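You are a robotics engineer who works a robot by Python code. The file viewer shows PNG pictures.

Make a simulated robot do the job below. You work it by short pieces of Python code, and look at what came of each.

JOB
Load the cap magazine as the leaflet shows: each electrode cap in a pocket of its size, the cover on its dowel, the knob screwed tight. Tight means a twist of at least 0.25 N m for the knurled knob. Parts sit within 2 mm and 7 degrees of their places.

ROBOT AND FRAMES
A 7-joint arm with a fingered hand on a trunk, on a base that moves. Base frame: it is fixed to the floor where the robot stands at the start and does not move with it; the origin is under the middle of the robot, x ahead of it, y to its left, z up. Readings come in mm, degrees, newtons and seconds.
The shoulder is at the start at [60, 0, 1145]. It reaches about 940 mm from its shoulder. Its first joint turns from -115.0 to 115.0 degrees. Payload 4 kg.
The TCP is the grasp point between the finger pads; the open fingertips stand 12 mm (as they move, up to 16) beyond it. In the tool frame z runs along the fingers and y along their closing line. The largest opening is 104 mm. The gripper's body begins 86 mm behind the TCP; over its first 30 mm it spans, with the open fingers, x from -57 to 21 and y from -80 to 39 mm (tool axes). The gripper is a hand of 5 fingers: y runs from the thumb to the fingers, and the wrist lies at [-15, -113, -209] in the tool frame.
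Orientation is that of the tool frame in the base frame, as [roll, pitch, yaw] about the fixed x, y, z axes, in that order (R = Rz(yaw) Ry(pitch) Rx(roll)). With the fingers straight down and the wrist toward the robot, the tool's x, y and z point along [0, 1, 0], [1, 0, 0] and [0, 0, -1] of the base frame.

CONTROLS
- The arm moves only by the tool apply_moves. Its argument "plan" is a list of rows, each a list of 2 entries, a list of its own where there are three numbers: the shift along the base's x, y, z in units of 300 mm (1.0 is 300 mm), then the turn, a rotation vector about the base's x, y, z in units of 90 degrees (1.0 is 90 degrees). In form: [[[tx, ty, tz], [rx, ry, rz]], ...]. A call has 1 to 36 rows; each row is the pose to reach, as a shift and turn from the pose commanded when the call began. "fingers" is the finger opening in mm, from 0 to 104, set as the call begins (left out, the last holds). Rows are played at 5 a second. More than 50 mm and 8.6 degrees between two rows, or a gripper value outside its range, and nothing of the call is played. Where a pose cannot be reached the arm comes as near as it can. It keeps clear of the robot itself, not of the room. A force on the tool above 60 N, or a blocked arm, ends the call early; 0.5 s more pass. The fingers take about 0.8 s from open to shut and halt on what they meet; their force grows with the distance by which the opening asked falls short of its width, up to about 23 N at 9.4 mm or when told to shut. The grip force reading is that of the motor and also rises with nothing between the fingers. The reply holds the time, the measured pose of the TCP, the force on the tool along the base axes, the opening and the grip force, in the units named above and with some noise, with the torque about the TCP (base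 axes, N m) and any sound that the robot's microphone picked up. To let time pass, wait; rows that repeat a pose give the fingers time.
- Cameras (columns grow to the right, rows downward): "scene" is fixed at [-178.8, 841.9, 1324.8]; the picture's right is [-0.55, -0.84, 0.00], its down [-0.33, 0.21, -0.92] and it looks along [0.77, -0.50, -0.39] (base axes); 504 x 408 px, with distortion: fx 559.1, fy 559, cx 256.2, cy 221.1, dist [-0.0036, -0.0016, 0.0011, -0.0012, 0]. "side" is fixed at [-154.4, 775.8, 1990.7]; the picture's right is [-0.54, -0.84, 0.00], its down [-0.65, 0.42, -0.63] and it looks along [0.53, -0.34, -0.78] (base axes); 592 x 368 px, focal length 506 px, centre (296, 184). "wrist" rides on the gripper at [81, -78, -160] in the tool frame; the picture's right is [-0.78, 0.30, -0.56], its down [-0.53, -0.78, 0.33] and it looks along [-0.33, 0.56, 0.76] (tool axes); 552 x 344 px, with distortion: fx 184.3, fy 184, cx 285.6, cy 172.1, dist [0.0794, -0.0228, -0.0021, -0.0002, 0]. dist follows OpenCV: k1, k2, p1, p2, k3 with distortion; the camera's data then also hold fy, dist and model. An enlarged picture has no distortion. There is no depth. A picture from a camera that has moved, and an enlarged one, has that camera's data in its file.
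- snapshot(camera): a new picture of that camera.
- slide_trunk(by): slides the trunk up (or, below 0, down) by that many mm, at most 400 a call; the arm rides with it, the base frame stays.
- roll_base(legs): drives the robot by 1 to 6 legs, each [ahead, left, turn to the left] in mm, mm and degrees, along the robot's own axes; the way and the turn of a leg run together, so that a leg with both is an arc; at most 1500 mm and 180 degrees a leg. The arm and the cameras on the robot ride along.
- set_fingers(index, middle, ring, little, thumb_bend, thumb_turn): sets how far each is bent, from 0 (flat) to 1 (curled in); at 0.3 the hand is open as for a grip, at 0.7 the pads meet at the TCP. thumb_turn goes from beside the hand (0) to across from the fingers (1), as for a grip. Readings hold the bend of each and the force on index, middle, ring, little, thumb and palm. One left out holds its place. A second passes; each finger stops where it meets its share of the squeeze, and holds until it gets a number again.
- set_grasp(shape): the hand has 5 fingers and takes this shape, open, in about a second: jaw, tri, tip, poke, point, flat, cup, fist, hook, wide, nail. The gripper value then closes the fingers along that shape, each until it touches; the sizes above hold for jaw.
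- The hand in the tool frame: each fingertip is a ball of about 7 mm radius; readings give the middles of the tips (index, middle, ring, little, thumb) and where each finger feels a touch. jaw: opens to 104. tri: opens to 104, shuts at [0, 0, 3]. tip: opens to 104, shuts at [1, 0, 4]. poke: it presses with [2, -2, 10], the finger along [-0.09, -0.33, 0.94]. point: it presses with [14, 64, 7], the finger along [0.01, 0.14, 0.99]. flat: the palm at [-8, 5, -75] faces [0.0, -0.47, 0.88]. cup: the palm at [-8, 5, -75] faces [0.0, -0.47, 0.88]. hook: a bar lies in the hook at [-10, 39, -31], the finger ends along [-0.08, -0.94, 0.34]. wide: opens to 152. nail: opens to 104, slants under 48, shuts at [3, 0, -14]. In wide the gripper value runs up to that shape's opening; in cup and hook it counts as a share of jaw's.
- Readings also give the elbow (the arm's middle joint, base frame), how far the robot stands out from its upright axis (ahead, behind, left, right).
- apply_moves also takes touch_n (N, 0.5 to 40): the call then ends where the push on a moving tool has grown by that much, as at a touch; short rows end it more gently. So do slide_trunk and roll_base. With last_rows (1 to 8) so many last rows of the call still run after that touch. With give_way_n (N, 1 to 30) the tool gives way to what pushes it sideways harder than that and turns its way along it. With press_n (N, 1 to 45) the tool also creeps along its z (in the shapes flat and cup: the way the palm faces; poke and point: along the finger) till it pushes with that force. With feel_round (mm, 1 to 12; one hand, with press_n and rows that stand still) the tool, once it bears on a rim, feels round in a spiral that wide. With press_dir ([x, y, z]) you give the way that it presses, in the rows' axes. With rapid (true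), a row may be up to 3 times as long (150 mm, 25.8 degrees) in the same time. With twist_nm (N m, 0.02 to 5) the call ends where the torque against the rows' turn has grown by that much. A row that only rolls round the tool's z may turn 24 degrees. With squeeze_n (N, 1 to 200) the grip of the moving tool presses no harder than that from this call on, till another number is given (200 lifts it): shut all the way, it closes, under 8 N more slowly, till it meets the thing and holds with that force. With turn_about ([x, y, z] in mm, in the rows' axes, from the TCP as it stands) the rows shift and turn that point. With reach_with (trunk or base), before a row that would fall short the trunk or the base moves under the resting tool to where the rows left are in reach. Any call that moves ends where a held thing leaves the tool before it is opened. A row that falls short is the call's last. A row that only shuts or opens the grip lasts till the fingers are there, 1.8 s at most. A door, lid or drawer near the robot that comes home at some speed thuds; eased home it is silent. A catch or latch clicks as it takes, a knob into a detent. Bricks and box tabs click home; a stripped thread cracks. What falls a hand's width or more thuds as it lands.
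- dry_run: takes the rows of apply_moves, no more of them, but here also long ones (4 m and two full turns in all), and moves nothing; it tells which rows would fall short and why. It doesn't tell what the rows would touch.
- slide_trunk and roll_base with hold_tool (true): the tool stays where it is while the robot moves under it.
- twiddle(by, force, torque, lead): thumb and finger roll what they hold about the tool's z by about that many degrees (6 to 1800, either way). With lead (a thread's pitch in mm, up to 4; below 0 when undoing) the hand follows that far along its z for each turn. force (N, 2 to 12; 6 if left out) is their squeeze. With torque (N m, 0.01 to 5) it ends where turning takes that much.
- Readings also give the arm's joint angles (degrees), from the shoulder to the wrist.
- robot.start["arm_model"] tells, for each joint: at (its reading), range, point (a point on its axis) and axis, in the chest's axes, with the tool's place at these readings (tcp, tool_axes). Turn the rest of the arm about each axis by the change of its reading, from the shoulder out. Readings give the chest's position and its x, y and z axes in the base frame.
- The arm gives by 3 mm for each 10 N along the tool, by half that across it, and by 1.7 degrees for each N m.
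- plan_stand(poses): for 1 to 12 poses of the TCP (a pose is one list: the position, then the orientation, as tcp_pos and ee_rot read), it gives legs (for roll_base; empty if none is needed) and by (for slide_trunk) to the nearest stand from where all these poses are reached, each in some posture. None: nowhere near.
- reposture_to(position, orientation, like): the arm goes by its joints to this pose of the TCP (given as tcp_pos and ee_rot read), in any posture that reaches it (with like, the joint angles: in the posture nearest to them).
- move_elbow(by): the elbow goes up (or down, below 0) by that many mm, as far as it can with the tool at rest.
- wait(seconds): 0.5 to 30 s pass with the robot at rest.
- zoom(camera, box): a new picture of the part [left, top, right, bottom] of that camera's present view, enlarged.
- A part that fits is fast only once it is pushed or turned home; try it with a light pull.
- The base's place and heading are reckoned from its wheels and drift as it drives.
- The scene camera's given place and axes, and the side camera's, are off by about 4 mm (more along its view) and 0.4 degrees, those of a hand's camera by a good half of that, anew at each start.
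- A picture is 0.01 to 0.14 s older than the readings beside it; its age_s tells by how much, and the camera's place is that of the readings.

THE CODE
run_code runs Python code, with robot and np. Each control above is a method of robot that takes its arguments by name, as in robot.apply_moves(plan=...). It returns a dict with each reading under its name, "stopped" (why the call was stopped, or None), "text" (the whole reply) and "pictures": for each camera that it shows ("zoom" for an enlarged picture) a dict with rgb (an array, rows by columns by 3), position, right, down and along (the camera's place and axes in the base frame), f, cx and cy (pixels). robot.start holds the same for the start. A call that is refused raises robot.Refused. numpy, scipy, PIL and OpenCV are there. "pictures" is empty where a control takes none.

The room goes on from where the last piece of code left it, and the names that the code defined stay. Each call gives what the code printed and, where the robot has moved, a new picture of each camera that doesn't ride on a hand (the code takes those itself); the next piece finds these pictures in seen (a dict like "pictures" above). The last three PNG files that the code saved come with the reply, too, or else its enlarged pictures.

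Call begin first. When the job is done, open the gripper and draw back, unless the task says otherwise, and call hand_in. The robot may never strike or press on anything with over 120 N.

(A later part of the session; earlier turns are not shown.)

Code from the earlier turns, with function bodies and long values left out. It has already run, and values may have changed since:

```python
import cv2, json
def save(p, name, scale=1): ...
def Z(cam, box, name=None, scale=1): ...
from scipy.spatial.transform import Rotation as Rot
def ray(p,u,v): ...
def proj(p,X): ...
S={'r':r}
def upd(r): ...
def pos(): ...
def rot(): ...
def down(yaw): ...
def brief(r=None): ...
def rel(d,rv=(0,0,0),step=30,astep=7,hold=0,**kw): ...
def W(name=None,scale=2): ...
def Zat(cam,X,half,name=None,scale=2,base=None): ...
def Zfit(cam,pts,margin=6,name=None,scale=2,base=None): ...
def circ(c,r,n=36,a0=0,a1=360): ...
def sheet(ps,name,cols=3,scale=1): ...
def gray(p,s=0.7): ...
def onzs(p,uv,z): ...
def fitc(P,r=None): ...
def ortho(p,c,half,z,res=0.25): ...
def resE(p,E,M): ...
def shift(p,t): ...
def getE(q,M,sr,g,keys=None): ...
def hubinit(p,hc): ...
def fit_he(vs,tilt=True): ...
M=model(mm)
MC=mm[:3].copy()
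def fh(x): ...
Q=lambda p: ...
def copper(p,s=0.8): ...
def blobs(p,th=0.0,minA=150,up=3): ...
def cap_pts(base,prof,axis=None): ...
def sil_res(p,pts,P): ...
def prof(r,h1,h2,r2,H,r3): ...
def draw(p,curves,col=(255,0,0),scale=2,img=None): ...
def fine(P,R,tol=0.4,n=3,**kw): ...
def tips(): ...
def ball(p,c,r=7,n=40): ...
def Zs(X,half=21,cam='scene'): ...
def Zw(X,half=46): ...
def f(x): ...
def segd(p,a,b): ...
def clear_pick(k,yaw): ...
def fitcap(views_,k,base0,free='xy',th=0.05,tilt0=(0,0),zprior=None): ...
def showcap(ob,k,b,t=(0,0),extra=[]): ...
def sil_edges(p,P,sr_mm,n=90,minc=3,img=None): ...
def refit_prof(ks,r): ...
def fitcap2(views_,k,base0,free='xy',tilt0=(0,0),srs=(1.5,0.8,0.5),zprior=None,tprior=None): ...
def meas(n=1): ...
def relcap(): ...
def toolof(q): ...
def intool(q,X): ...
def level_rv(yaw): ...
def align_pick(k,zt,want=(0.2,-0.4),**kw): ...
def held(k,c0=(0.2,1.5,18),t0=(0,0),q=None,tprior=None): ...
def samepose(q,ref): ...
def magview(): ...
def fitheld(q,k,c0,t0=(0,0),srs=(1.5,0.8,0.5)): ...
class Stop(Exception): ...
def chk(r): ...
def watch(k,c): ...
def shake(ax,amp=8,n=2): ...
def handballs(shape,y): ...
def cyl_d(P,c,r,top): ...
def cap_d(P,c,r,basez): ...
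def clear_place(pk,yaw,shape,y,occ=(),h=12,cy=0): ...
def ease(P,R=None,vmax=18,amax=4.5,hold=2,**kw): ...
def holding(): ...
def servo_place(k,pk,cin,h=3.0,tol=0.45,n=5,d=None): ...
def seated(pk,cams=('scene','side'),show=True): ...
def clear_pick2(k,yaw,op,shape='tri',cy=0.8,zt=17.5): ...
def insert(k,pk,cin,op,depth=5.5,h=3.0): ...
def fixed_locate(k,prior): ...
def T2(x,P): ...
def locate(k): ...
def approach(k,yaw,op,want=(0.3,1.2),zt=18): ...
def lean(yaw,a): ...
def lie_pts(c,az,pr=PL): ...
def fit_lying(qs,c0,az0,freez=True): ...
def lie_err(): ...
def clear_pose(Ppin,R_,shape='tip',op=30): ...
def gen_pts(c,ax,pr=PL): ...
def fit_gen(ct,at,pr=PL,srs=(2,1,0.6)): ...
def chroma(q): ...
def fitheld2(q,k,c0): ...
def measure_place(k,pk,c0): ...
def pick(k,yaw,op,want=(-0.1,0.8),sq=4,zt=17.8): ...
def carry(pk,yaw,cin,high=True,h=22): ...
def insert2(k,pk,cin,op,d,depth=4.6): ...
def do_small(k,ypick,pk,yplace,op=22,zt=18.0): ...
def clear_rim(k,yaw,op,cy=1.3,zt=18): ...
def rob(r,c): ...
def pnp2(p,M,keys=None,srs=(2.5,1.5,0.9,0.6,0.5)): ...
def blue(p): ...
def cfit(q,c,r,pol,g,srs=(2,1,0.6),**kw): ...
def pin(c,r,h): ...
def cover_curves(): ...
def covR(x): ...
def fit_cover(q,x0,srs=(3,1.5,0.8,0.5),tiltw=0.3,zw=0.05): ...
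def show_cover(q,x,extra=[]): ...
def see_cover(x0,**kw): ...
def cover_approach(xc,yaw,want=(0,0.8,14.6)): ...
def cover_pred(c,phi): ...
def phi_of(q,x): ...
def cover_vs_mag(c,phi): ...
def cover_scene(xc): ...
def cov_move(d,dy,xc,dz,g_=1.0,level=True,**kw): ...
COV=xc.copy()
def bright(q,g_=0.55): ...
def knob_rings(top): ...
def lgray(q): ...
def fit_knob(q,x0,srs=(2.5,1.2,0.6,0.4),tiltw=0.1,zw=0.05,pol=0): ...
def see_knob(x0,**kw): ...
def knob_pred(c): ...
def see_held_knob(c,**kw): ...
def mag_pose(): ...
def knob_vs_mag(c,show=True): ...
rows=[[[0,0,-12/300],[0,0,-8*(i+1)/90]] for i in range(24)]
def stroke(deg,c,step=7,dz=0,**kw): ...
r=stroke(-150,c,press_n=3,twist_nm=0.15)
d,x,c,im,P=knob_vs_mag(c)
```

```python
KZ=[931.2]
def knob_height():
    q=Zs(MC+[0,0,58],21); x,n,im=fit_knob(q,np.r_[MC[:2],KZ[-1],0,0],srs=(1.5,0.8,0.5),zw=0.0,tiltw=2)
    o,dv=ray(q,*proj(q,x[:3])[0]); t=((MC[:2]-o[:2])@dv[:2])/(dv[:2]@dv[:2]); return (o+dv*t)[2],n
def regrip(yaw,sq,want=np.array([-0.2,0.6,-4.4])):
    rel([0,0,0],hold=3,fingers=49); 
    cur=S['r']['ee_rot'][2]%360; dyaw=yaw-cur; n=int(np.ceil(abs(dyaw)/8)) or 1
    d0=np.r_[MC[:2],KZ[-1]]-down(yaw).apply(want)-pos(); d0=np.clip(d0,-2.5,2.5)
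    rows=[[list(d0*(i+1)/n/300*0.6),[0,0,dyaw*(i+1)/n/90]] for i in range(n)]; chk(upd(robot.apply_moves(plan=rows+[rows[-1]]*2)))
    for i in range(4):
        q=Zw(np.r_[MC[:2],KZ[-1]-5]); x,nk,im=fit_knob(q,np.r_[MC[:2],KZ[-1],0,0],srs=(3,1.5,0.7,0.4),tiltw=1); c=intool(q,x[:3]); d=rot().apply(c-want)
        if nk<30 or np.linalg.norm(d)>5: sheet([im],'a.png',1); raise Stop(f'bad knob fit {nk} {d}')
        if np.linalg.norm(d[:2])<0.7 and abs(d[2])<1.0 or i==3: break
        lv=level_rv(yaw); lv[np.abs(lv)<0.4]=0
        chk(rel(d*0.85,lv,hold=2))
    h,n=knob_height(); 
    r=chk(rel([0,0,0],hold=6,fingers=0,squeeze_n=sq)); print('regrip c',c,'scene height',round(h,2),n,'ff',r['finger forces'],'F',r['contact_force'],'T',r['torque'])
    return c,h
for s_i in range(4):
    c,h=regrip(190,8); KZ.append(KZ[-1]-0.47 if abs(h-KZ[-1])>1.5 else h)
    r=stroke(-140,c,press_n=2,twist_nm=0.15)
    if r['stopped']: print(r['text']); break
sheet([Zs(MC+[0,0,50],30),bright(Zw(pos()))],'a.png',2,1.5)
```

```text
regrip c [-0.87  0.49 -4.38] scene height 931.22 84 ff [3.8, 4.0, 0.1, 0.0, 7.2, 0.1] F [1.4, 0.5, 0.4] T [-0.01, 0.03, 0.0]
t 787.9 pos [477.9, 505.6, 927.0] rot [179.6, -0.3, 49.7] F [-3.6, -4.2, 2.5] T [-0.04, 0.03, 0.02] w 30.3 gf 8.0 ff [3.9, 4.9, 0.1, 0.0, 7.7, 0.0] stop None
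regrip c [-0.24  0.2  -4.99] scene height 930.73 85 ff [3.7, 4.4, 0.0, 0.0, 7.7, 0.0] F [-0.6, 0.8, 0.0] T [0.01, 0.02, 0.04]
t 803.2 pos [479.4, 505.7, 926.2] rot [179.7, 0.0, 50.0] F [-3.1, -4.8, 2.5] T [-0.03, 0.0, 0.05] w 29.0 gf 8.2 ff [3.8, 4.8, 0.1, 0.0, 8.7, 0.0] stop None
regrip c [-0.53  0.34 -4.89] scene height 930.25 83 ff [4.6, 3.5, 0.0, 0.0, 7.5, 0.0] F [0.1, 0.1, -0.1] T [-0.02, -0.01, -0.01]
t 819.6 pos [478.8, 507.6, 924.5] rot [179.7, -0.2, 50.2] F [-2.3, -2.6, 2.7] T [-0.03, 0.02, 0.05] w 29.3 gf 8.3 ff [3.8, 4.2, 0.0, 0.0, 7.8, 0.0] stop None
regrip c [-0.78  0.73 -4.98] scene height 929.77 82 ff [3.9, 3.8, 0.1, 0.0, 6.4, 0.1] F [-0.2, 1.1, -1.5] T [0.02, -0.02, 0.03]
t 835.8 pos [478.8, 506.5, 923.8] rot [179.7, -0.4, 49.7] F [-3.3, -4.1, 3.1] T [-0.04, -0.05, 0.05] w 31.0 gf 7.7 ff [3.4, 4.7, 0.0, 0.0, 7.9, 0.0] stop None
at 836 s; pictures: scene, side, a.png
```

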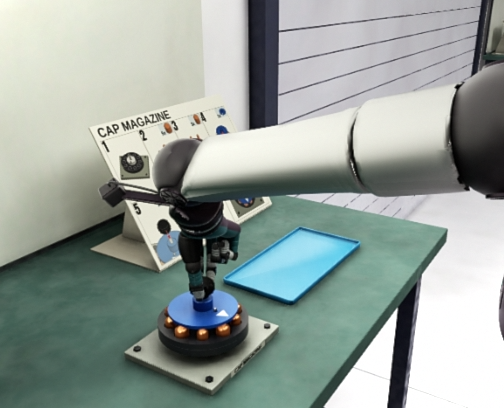

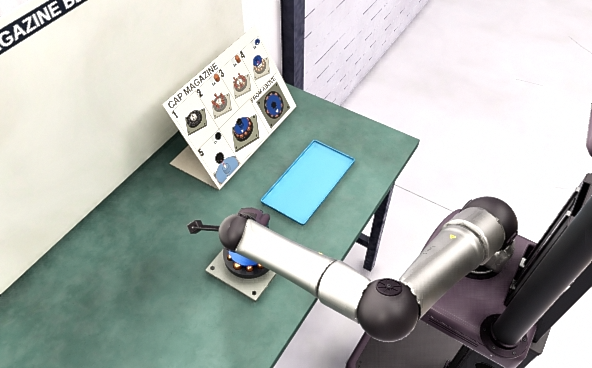

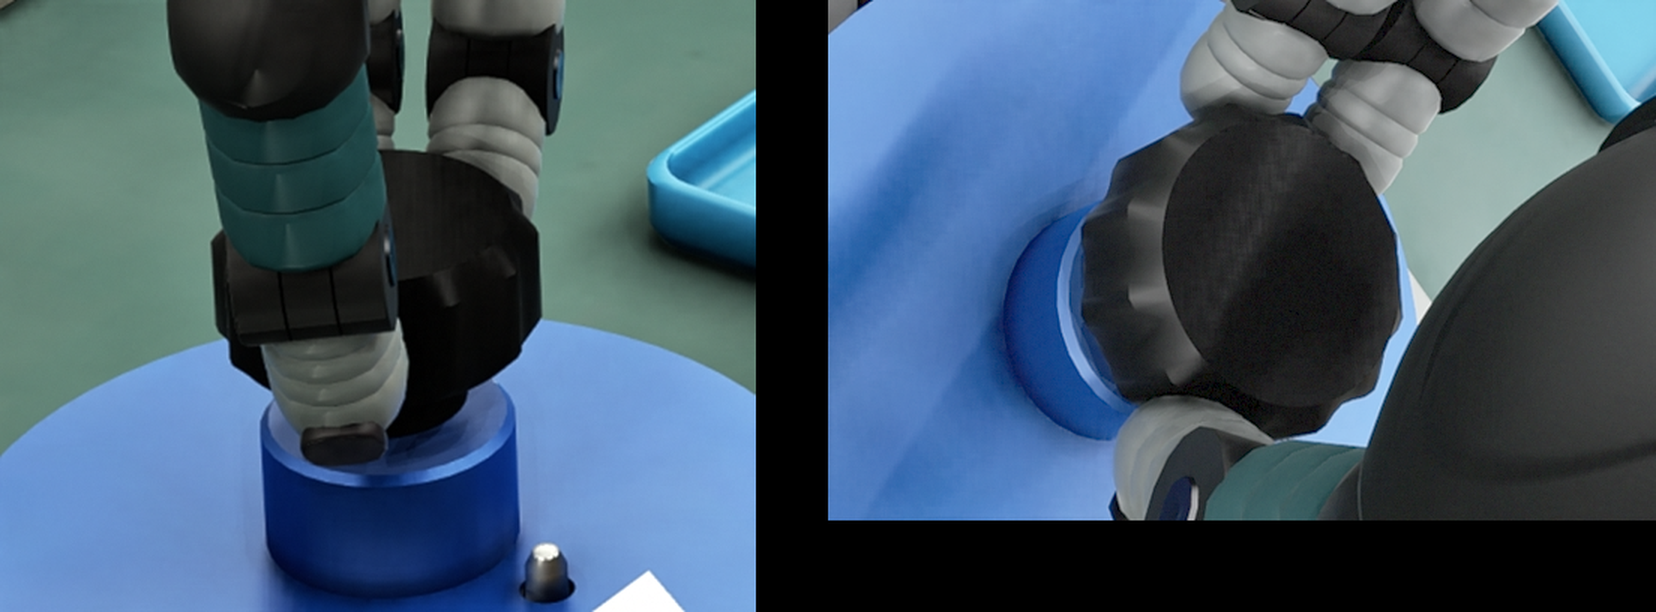

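```python
def stroke(deg,c,step=7,comp=(-0.8,-1.1),dz=0,**kw):
    n=int(np.ceil(abs(deg)/step)); ta=rot().apply([c[0],c[1],0]); f_=abs(deg)/140
    rows=[[[comp[0]*f_*(i+1)/n/300,comp[1]*f_*(i+1)/n/300,dz*(i+1)/n/300],[0,0,deg*(i+1)/n/90]] for i in range(n)]; rows+=[rows[-1]]
    r=upd(robot.apply_moves(plan=rows,turn_about=[float(v) for v in ta],**kw)); brief(); return r
for s_i in range(9):
    c,h=regrip(190,9); 
    if abs(h-KZ[-1])<0.15: print('no advance'); KZ.append(h); break
    KZ.append(KZ[-1]-0.47 if abs(h-KZ[-1])>1.5 else h)
    r=stroke(-140,c,step=7 if h>927 else 4.2,press_n=2,twist_nm=0.14)
    if r['stopped']: print(r['text']); break
sheet([Zs(MC+[0,0,50],30),bright(Zw(pos()))],'a.png',2,1.5)
```

```text
regrip c [-0.61  0.69 -4.63] scene height 929.29 83 ff [5.0, 4.6, 0.0, 0.1, 7.7, 0.1] F [-1.3, 1.4, 0.2] T [-0.01, 0.02, -0.03]
t 852.6 pos [479.7, 506.8, 922.9] rot [179.6, -0.2, 50.4] F [1.4, -1.3, 3.3] T [-0.02, 0.01, 0.02] w 30.2 gf 8.4 ff [5.0, 5.2, 0.0, 0.0, 8.2, 0.0] stop None
regrip c [-0.49  0.68 -4.7 ] scene height 928.81 81 ff [4.8, 5.6, 0.1, 0.1, 7.6, 0.0] F [-0.6, 3.3, 0.2] T [0.01, -0.02, -0.01]
t 867.2 pos [478.4, 505.4, 921.7] rot [179.7, -0.2, 49.6] F [-0.2, -3.2, 1.6] T [-0.01, -0.02, 0.03] w 30.0 gf 8.9 ff [5.6, 6.1, 0.0, 0.0, 8.5, 0.1] stop None
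regrip c [-0.34  0.15 -4.48] scene height 928.31 86 ff [6.0, 3.3, 0.1, 0.0, 7.8, 0.1] F [0.0, 2.4, -0.9] T [-0.03, 0.04, -0.01]
t 882.4 pos [478.1, 505.2, 924.4] rot [179.7, 0.2, 49.8] F [-0.9, -2.1, 2.0] T [-0.02, 0.0, 0.06] w 28.2 gf 9.3 ff [6.3, 3.5, 0.0, 0.0, 9.1, 0.0] stop None
regrip c [ 0.18  1.02 -3.82] scene height 927.84 80 ff [5.6, 3.9, 0.1, 0.1, 6.7, 0.1] F [-0.5, 3.8, 0.0] T [0.03, 0.01, -0.02]
t 897.7 pos [479.1, 505.7, 922.5] rot [179.6, 0.1, 50.3] F [0.1, -3.3, 2.5] T [-0.01, -0.02, 0.02] w 31.4 gf 9.4 ff [5.8, 4.1, 0.0, 0.0, 7.2, 0.1] stop None
regrip c [-0.11  1.16 -4.88] scene height 927.36 84 ff [5.3, 3.3, 0.0, 0.0, 8.6, 0.0] F [-0.9, -0.6, -0.1] T [0.0, 0.03, -0.01]
t 911.8 pos [476.6, 506.4, 921.3] rot [179.8, -0.3, 49.8] F [-2.5, -2.4, 1.1] T [0.01, 0.04, 0.02] w 28.0 gf 9.1 ff [5.5, 4.3, 0.1, 0.1, 10.0, 0.1] stop None
regrip c [-0.66  0.24 -5.23] scene height 926.87 80 ff [4.2, 3.5, 0.0, 0.0, 8.9, 0.0] F [-1.0, -0.5, -0.2] T [-0.06, 0.01, -0.02]
t 929.6 pos [478.1, 507.0, 920.4] rot [-180.0, 0.3, 90.7] F [0.2, -2.4, 1.0] T [0.0, -0.05, 0.16] w 29.7 gf 8.9 ff [5.7, 4.5, 0.0, 0.0, 7.9, 0.0] stop stopped in row 25: the torque grew by the amount asked; the commanded pose is now the measured one
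time_s: 929.6
tcp_pos: [478.1, 507.0, 920.4]
ee_rot: [-180.0, 0.3, 90.7]
contact_force: [0.2, -2.4, 1.0]
torque: [0.0, -0.05, 0.16]
grip_width: 29.7
gripper_force: 8.9
shape: tri
bend: [0.59, 0.59, 1.0, 1.0, 0.59, 1.0]
finger forces: [5.7, 4.5, 0.0, 0.0, 7.9, 0.0]
fingertips: [[9.1, 21.0, 4.1], [-9.5, 21.8, 3.3], [-25.0, -3.9, -65.3], [-37.0, -5.7, -70.8], [0.7, -23.1, 3.3]]
touch: [[5.4, 18.3, 3.5], [-7.1, 17.7, 2.8], -, -, [-0.3, -17.9, 2.9]]
joint angles: [-72.1, 53.9, -54.8, 103.0, 26.8, 20.3, 38.6]
elbow: [91.9, 413.4, 1336.1]
joints allow a turn about the tool's z of: [150.0, -250.0]
trunk travel left (down, up): [-710.0, 280.0]
robot x, y, heading: [60.4, 105.1, 23.5]
stands out: [595.0, 276.0, 345.0, 276.0]
chest position: [63.9, 107.5, 1129.6]
chest axes: [[0.9178, 0.397, -0.001], [-0.397, 0.9178, -0.0016], [0.0003, 0.0019, 1.0]]
stopped in row 25: the torque grew by the amount asked; the commanded pose is now the measured one
at 930 s; pictures: scene, side, a.png
```

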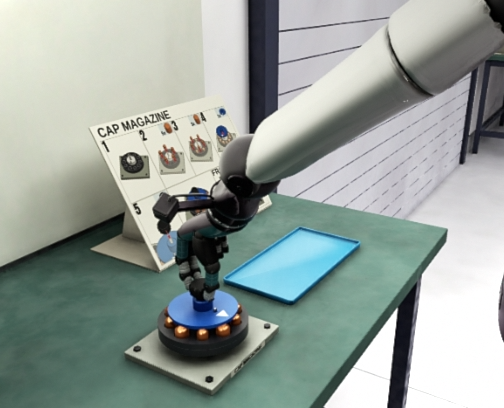

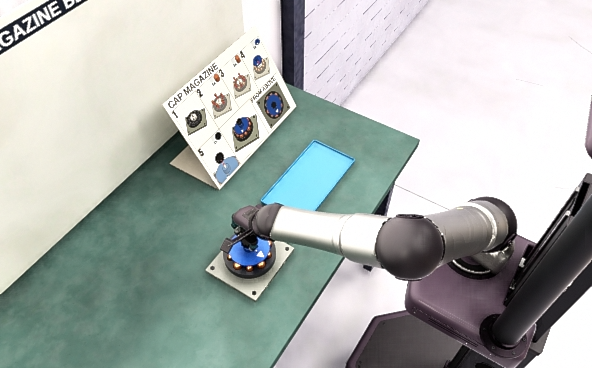

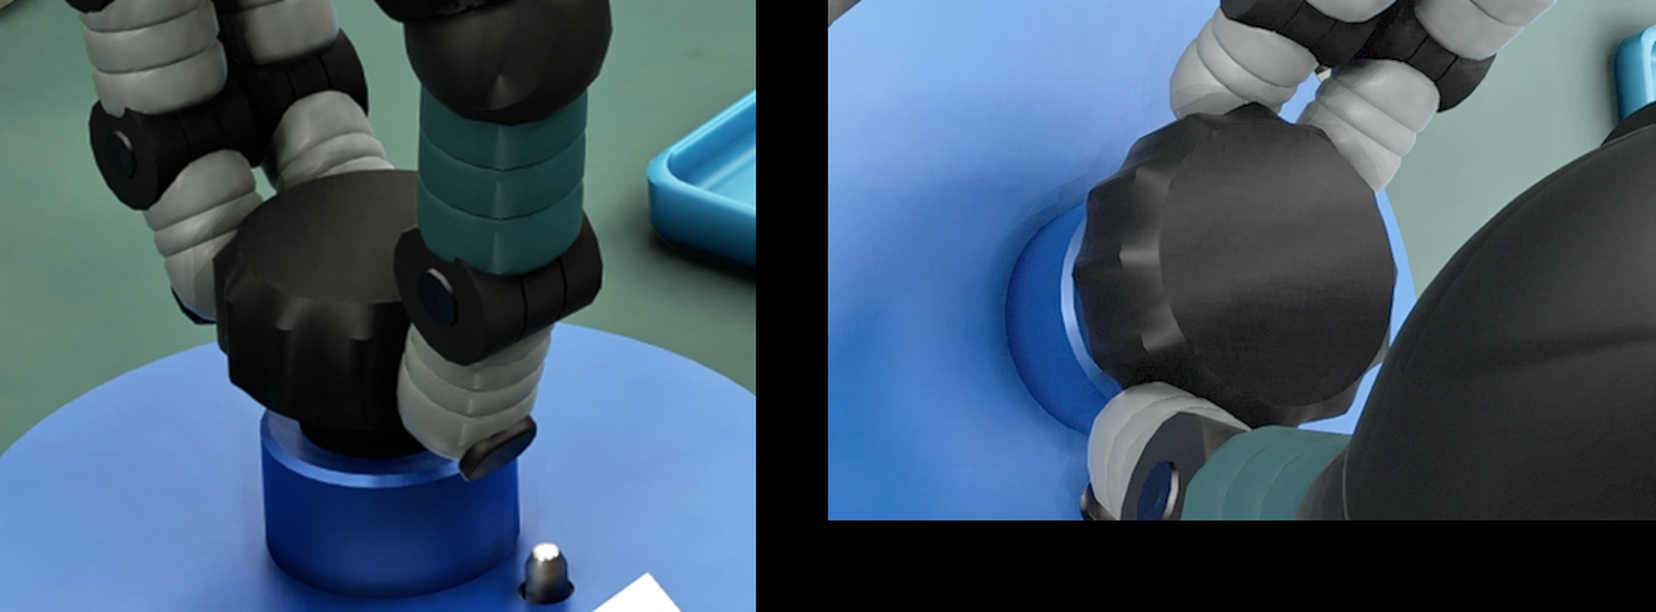

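```python
KZ.append(926.5)
c,h=regrip(150,20,want=np.array([-0.2,0.4,-4.2]))
def tz(n=3):
    T=[]
    for i in range(n): T.append(upd(robot.wait(seconds=0.5))['torque'][2])
    return float(np.mean(T))
def flute_phase():
    q=Zs(MC+[0,0,50],21); return q
t0=tz(); print('start',t0); i0=flute_phase()
for i in range(14):
    r=stroke(-3,c,step=1.5,comp=(0,0),twist_nm=0.2); t=tz(2); print('  torque',round(t,3),[l for l in r['text'].split('\n') if 'sound' in l.lower() or 'heard' in l.lower()])
    if t>0.37 or S['r']['finger forces'][4]<3: break
print('final',tz(4)); 
sheet([i0,flute_phase(),bright(Zw(pos()))],'a.png',3,1.1)
```

```text
regrip c [-0.1   0.88 -4.14] scene height 926.68 73 ff [7.3, 5.8, 0.0, 0.1, 13.6, 0.0] F [-0.8, -0.1, -0.6] T [-0.01, -0.01, -0.03]
start -0.02666666666666667
t 940.1 pos [478.2, 504.7, 922.0] rot [-180.0, 0.1, 147.2] F [0.2, -1.0, 0.1] T [0.02, -0.01, 0.0] w 27.7 gf 13.7 ff [6.9, 5.5, 0.0, 0.1, 13.6, 0.0] stop None
  torque 0.0 []
t 941.9 pos [477.9, 506.3, 922.3] rot [-179.9, 0.0, 144.6] F [-2.2, 1.6, 0.3] T [0.01, -0.01, 0.14] w 27.4 gf 20.1 ff [12.8, 7.5, 0.0, 0.0, 18.7, 0.0] stop None
  torque 0.16 []
t 943.7 pos [477.9, 506.3, 922.2] rot [180.0, -0.1, 141.4] F [-2.5, -0.8, 0.3] T [0.05, 0.03, 0.19] w 25.9 gf 20.0 ff [12.4, 6.9, 0.0, 0.1, 20.2, 0.0] stop None
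  torque 0.18 []
t 945.5 pos [478.2, 506.3, 922.3] rot [-179.8, 0.0, 138.6] F [-1.7, -0.4, 0.5] T [-0.04, 0.03, 0.23] w 25.9 gf 20.5 ff [11.9, 7.1, 0.0, 0.0, 20.1, 0.0] stop None
  torque 0.175 []
t 947.3 pos [478.0, 506.4, 922.3] rot [-179.7, 0.0, 135.6] F [-0.7, -2.5, -0.7] T [-0.04, 0.03, 0.16] w 25.8 gf 20.0 ff [11.6, 7.5, 0.1, 0.0, 20.1, 0.0] stop None
  torque 0.185 []
t 949.1 pos [477.8, 506.4, 922.3] rot [-179.9, 0.0, 132.8] F [0.2, -1.3, 0.2] T [0.03, 0.04, 0.18] w 25.6 gf 20.0 ff [11.7, 8.1, 0.0, 0.0, 19.8, 0.0] stop None
  torque 0.195 []
t 950.9 pos [477.6, 506.7, 922.3] rot [-180.0, 0.4, 129.5] F [0.6, -1.9, 0.2] T [0.0, 0.03, 0.21] w 25.3 gf 19.6 ff [11.4, 8.4, 0.1, 0.0, 20.2, 0.1] stop None
  torque 0.21 []
t 952.8 pos [478.0, 506.4, 922.4] rot [180.0, 0.4, 126.6] F [-2.6, -1.9, 0.4] T [-0.04, 0.04, 0.26] w 24.7 gf 19.9 ff [12.7, 6.8, 0.0, 0.1, 20.2, 0.1] stop None
  torque 0.24 []
t 954.7 pos [478.0, 506.4, 922.4] rot [-179.7, 0.4, 123.7] F [-0.7, -1.6, 0.5] T [-0.03, 0.05, 0.22] w 24.6 gf 20.3 ff [12.7, 7.4, 0.0, 0.0, 19.9, 0.0] stop None
  torque 0.26 []
t 956.5 pos [477.7, 506.7, 922.4] rot [180.0, 0.3, 120.7] F [-0.6, -1.9, 0.3] T [-0.01, -0.02, 0.28] w 24.5 gf 20.3 ff [12.8, 7.9, 0.1, 0.0, 20.0, 0.1] stop None
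  torque 0.24 []
t 958.3 pos [477.8, 506.7, 922.5] rot [-179.9, 0.2, 117.8] F [-1.0, -2.0, -0.2] T [-0.01, -0.01, 0.29] w 24.5 gf 20.2 ff [13.2, 7.5, 0.0, 0.0, 20.2, 0.1] stop None
  torque 0.26 []
t 960.2 pos [477.8, 506.4, 922.5] rot [-179.9, 0.4, 114.6] F [-0.9, -2.6, -0.4] T [0.01, 0.0, 0.29] w 24.7 gf 19.8 ff [13.7, 7.4, 0.1, 0.0, 20.5, 0.1] stop None
  torque 0.315 []
t 962.1 pos [477.7, 506.5, 922.5] rot [179.9, 0.3, 111.7] F [-0.2, -2.1, 0.4] T [-0.01, 0.0, 0.33] w 24.7 gf 19.2 ff [13.1, 7.6, 0.0, 0.0, 20.5, 0.1] stop None
  torque 0.3 []
t 964.0 pos [477.8, 506.8, 922.5] rot [-180.0, 0.3, 108.9] F [-1.5, -1.2, -0.7] T [0.01, 0.01, 0.29] w 24.6 gf 19.9 ff [14.5, 7.5, 0.0, 0.0, 20.6, 0.0] stop None
  torque 0.27 []
final 0.2625
at 967 s; pictures: scene, side, a.png
```

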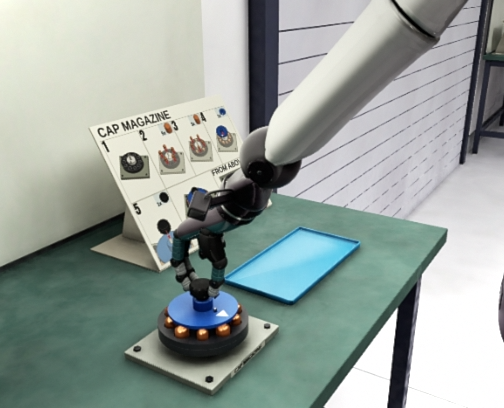

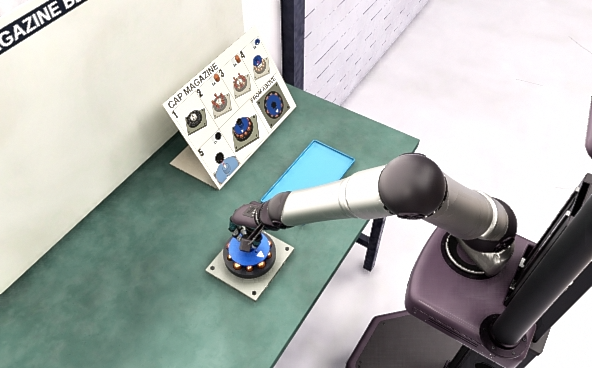

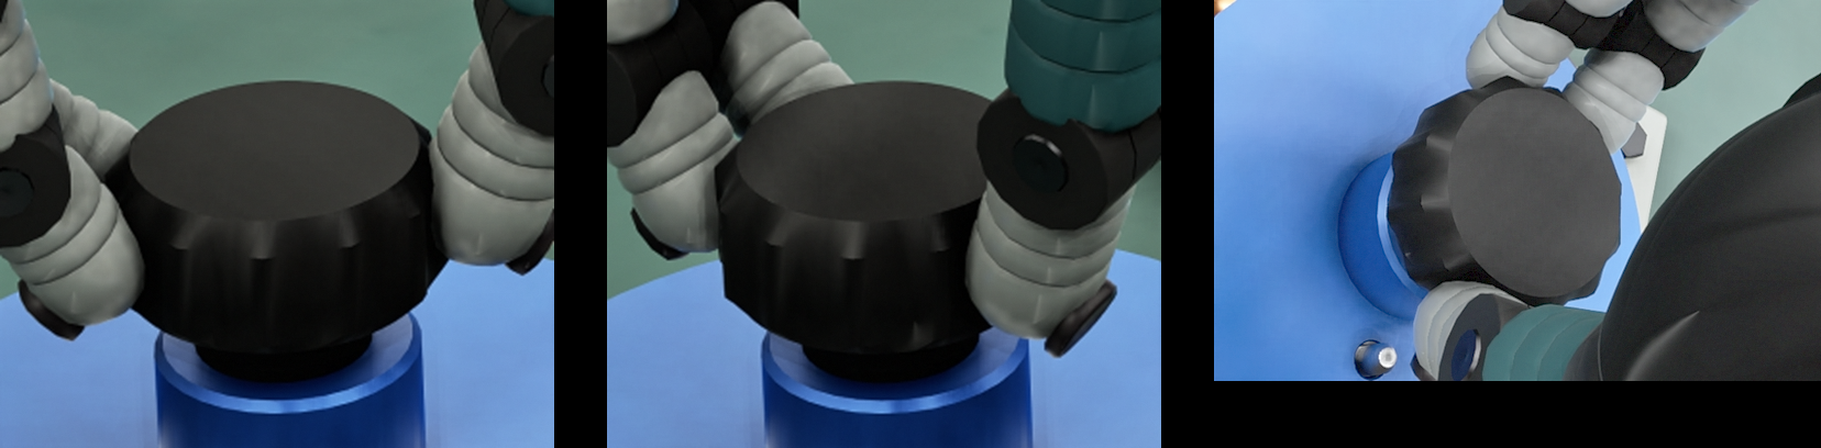

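```python
ims=[bright(Z('wrist',[230,160,322,217]))]
for i in range(12):
    r=stroke(-4,c,step=1.5,comp=(0,0),twist_nm=0.2); t=tz(4); print('  torque',round(t,3),[l for l in r['text'].split('\n') if 'sound' in l.lower() or 'heard' in l.lower()])
    if t>0.385 or S['r']['finger forces'][4]<8: break
ims.append(bright(Z('wrist',[230,160,322,217])))
print('final',tz(6)); print(S['r']['text'])
sheet(ims,'a.png',2,1.5)
```

```text
t 968.0 pos [478.6, 506.0, 921.3] rot [-179.9, 0.2, 104.7] F [-1.0, -1.9, -0.5] T [0.02, 0.0, 0.33] w 24.4 gf 20.3 ff [13.2, 8.3, 0.1, 0.0, 20.0, 0.1] stop None
  torque 0.32 []
t 971.4 pos [478.8, 505.7, 921.2] rot [-180.0, 0.1, 100.7] F [-0.8, -1.0, 0.1] T [0.0, 0.03, 0.36] w 24.7 gf 20.2 ff [14.6, 7.1, 0.0, 0.0, 21.5, 0.0] stop None
  torque 0.343 []
t 974.5 pos [478.8, 505.6, 921.3] rot [179.9, 0.2, 96.8] F [-0.6, -2.3, 0.2] T [0.05, 0.03, 0.34] w 24.9 gf 20.1 ff [14.4, 8.0, 0.0, 0.1, 20.6, 0.0] stop None
  torque 0.348 []
t 977.5 pos [478.8, 505.8, 921.3] rot [-179.9, 0.1, 93.0] F [-2.1, -1.6, -0.5] T [0.04, 0.0, 0.4] w 24.3 gf 19.7 ff [13.9, 7.6, 0.0, 0.0, 21.2, 0.0] stop None
  torque 0.385 []
t 980.6 pos [478.9, 505.9, 921.3] rot [-179.8, 0.3, 88.9] F [-2.8, -1.1, 0.0] T [0.02, 0.0, 0.41] w 24.3 gf 19.5 ff [14.1, 7.9, 0.0, 0.0, 21.8, 0.0] stop None
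  torque 0.422 []
final 0.4066666666666667
time_s: 985.7
tcp_pos: [478.9, 506.0, 921.3]
ee_rot: [-179.8, 0.4, 88.9]
contact_force: [-3.1, -1.1, -1.0]
mean force: [-1.96, -1.18, -0.13]
torque: [0.04, 0.0, 0.42]
grip_width: 24.3
gripper_force: 20.3
shape: tri
bend: [0.6, 0.6, 1.0, 1.0, 0.59, 1.0]
finger forces: [14.0, 7.9, 0.0, 0.0, 21.8, 0.0]
fingertips: [[9.1, 20.3, 3.4], [-8.7, 20.9, 4.4], [-25.2, -3.6, -65.2], [-37.2, -4.9, -70.2], [0.2, -22.8, 3.1]]
touch: [[6.6, 16.5, 4.5], [-7.0, 16.3, 4.0], -, -, [1.0, -18.2, 3.0]]
joint angles: [-72.6, 54.5, -55.9, 102.4, 26.9, 22.1, 40.2]
elbow: [86.4, 414.4, 1335.2]
trunk travel left (down, up): [-710.0, 280.0]
robot x, y, heading: [60.4, 105.1, 23.5]
stands out: [593.0, 276.0, 348.0, 276.0]
chest position: [64.7, 109.1, 1130.7]
chest axes: [[0.9178, 0.397, -0.0009], [-0.397, 0.9178, -0.0019], [0.0, 0.0021, 1.0]]
at 986 s; pictures: scene, side, a.png
```

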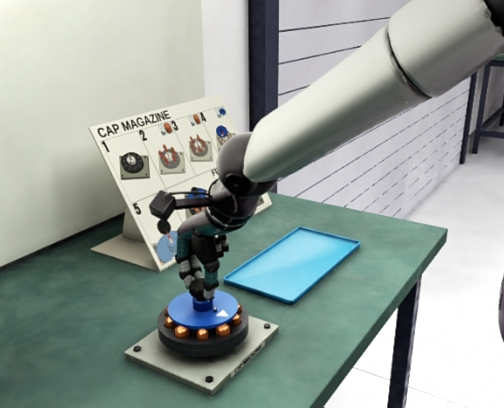

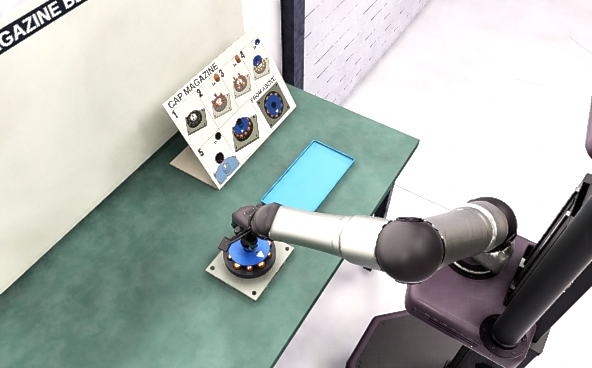

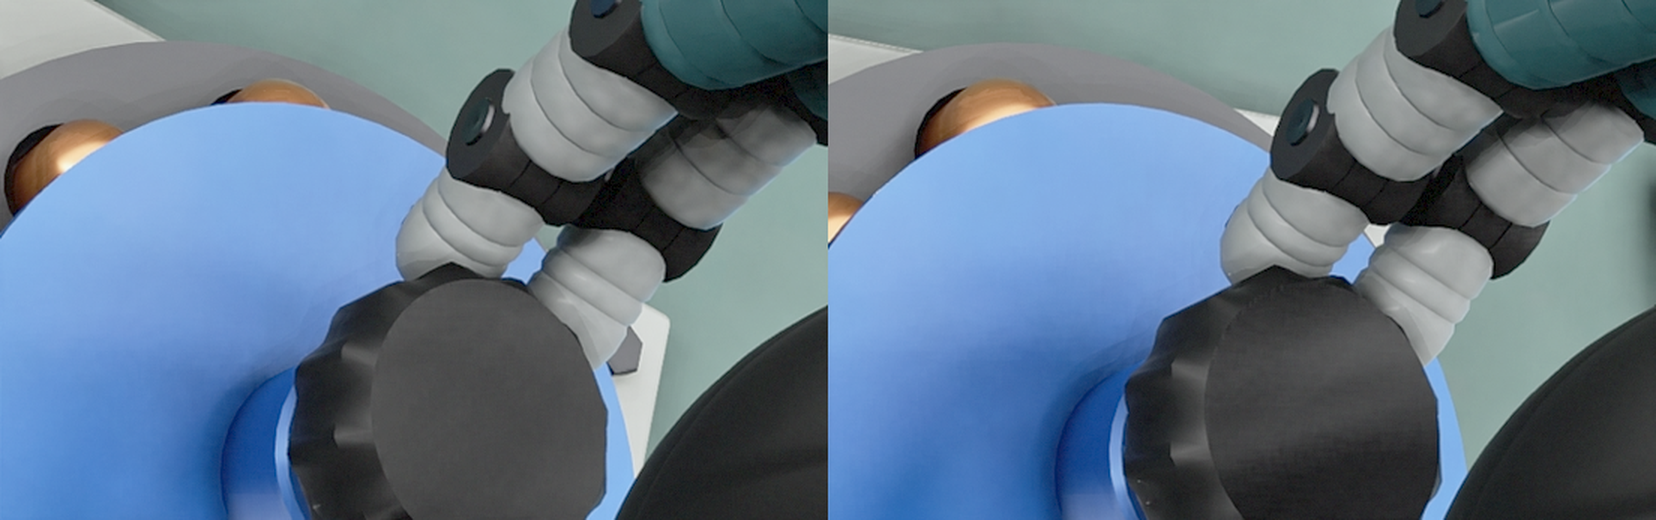

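```python
r=rel([0,0,0],hold=5,fingers=54); brief()
chk(rel([0,0,60],step=8,hold=1,touch_n=5))
P=MC-down(113).apply([80,-70,0]); P[2]=990
ease(P,down(113),vmax=30,amax=6); upd(robot.wait(seconds=0.5))
qm,bb,t,n,dd,xc=mag_pose(); print('cover vs disc',dd,'cover pose',xc,'was',COV)
print('knob height',knob_height())
top=ortho(qm,MC,80,MC[2]+5,0.25)
ease([500,330,1060],down(113),vmax=35)
a=Zs(MC+[0,0,15],62); b_=Zs(MC+[0,0,15],40,'side')
sheet([top,cv2.resize(a['rgb'],None,fx=1.55,fy=1.55)],'a.png',2,1.2); save(b_,'b.png',2)
```

```text
t 987.8 pos [479.9, 505.4, 923.2] rot [-179.8, 0.3, 88.3] F [-0.3, 0.0, -0.3] T [0.0, -0.03, 0.0] w 54.1 gf 0.0 ff [0.1, 0.0, 0.0, 0.0, 0.0, 0.0] stop None
cover vs disc [-0.14  0.1 ] cover pose [ 476.5   503.92  885.92   -0.05    0.01 -158.15] was [ 477.78  504.85  886.19   -0.08   -0.03 -157.27]
knob height (np.float64(926.6066357350094), np.int64(79))
at 995 s; pictures: scene, side, a.png, b.png
```

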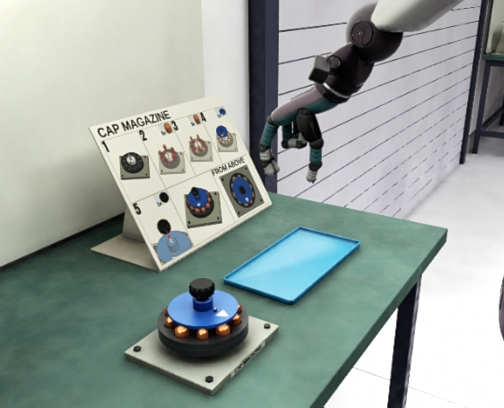

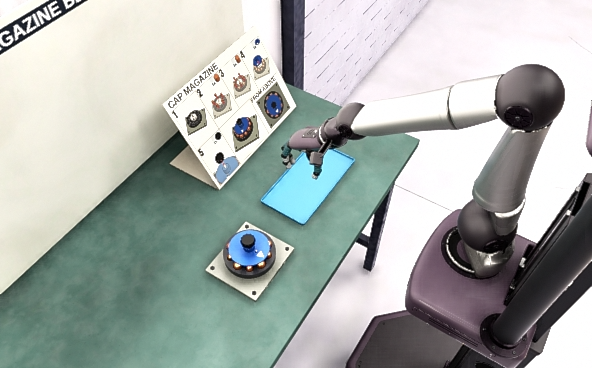

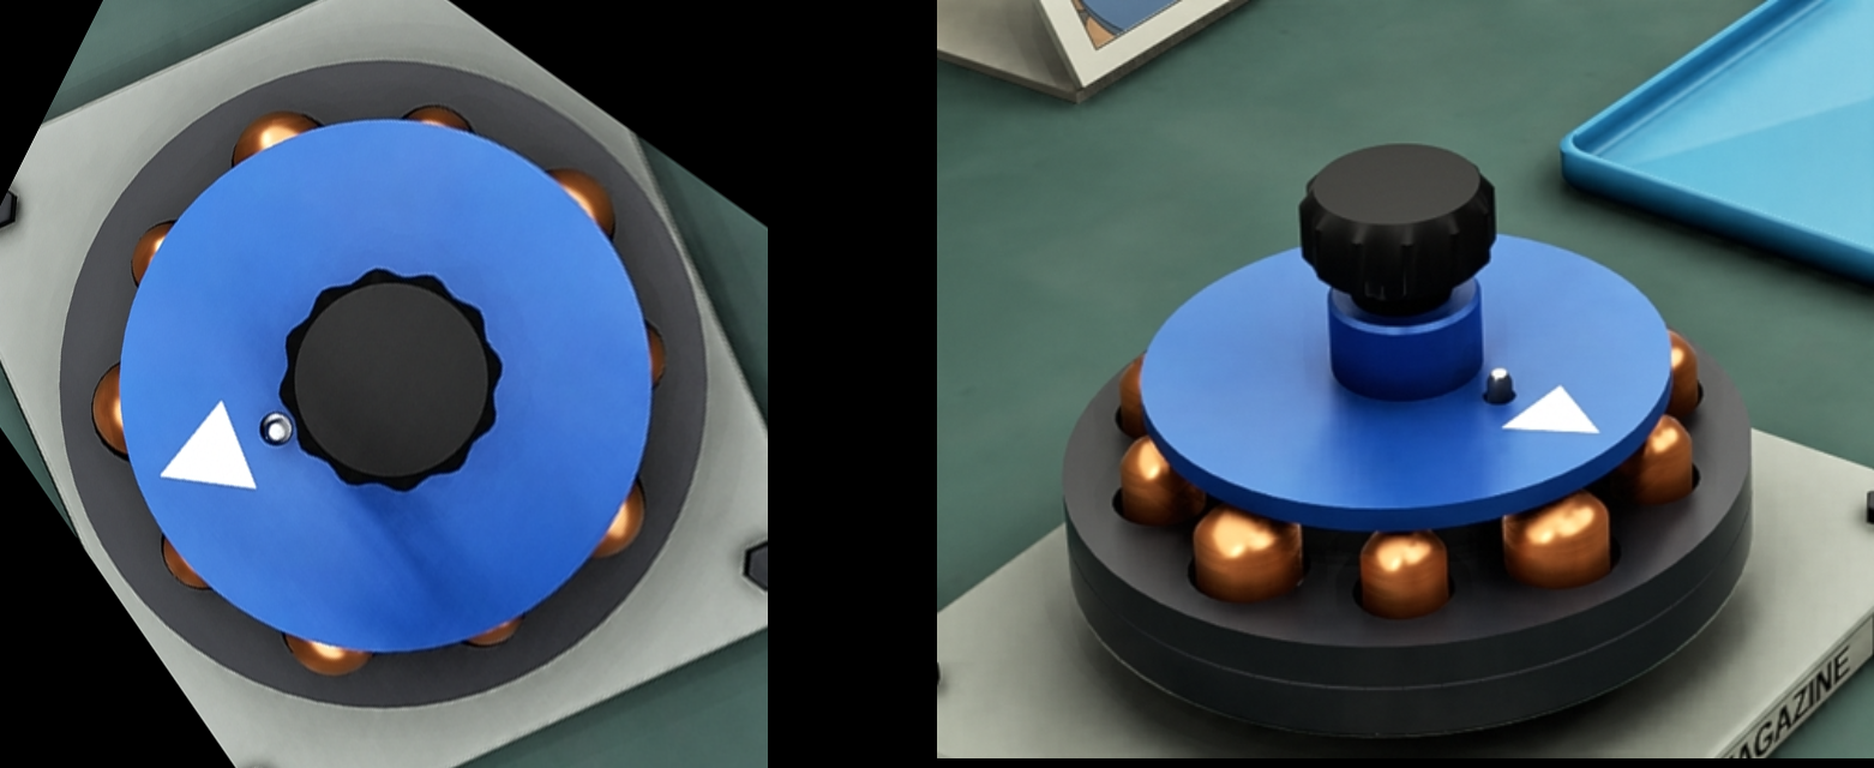

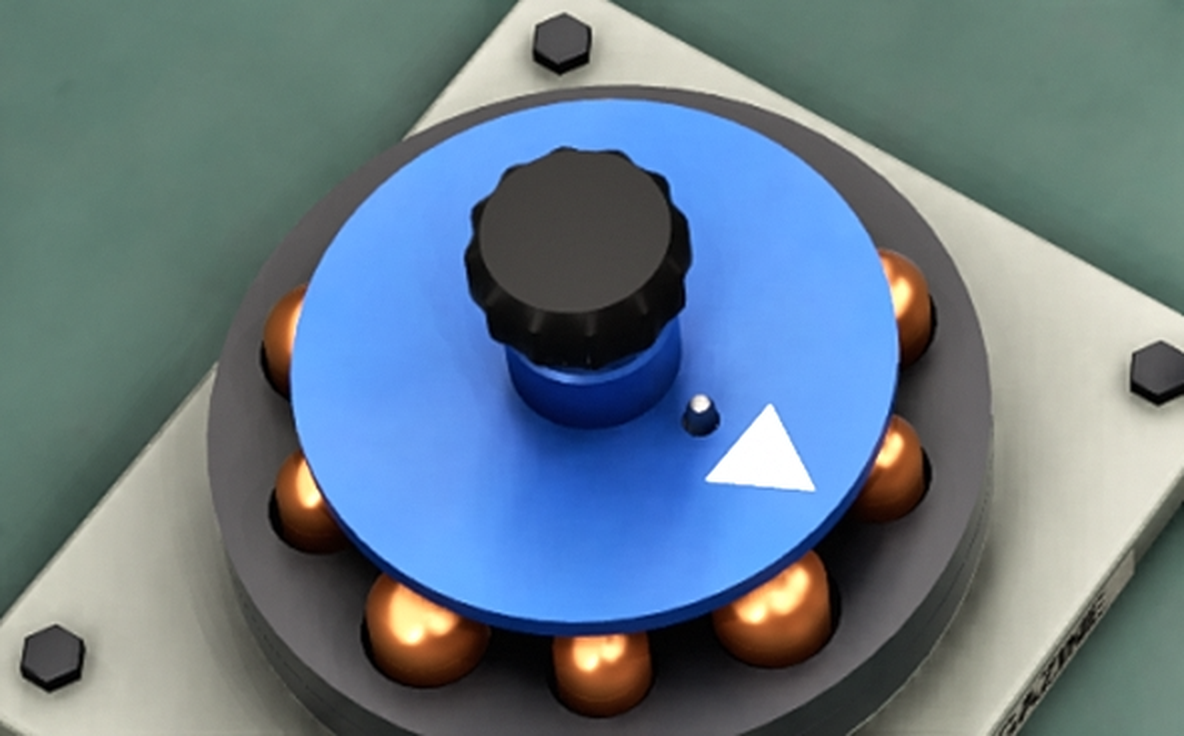

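```python
ease([480,280,1140],down(113),vmax=30,fingers=104); upd(robot.wait(seconds=2)); brief()
```

```text
t 999.7 pos [480.3, 281.5, 1140.3] rot [-179.9, -0.2, 112.8] F [0.1, 0.1, 0.6] T [-0.03, -0.01, -0.02] w 101.1 gf 0.1 ff [0.1, 0.0, 0.1, 0.1, 0.0, 0.0] stop None
at 1000 s; pictures: scene, side
```

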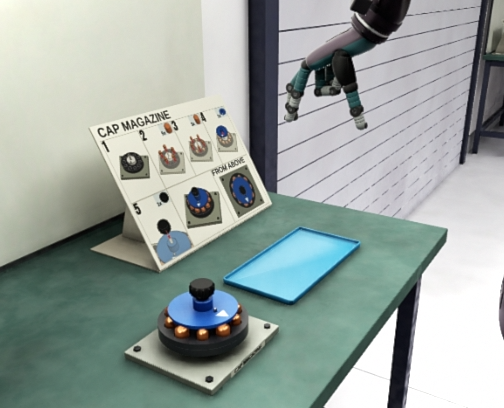

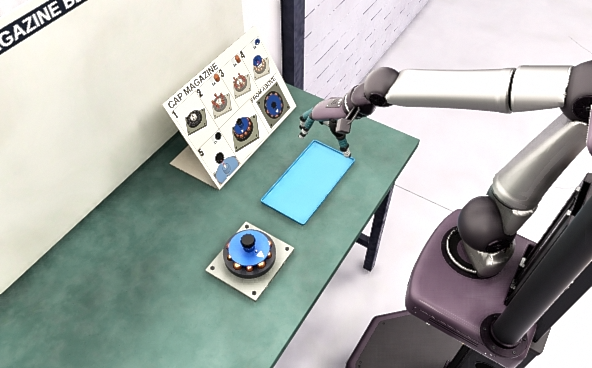

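Request:
hand_in()

```text
Handed in.
```

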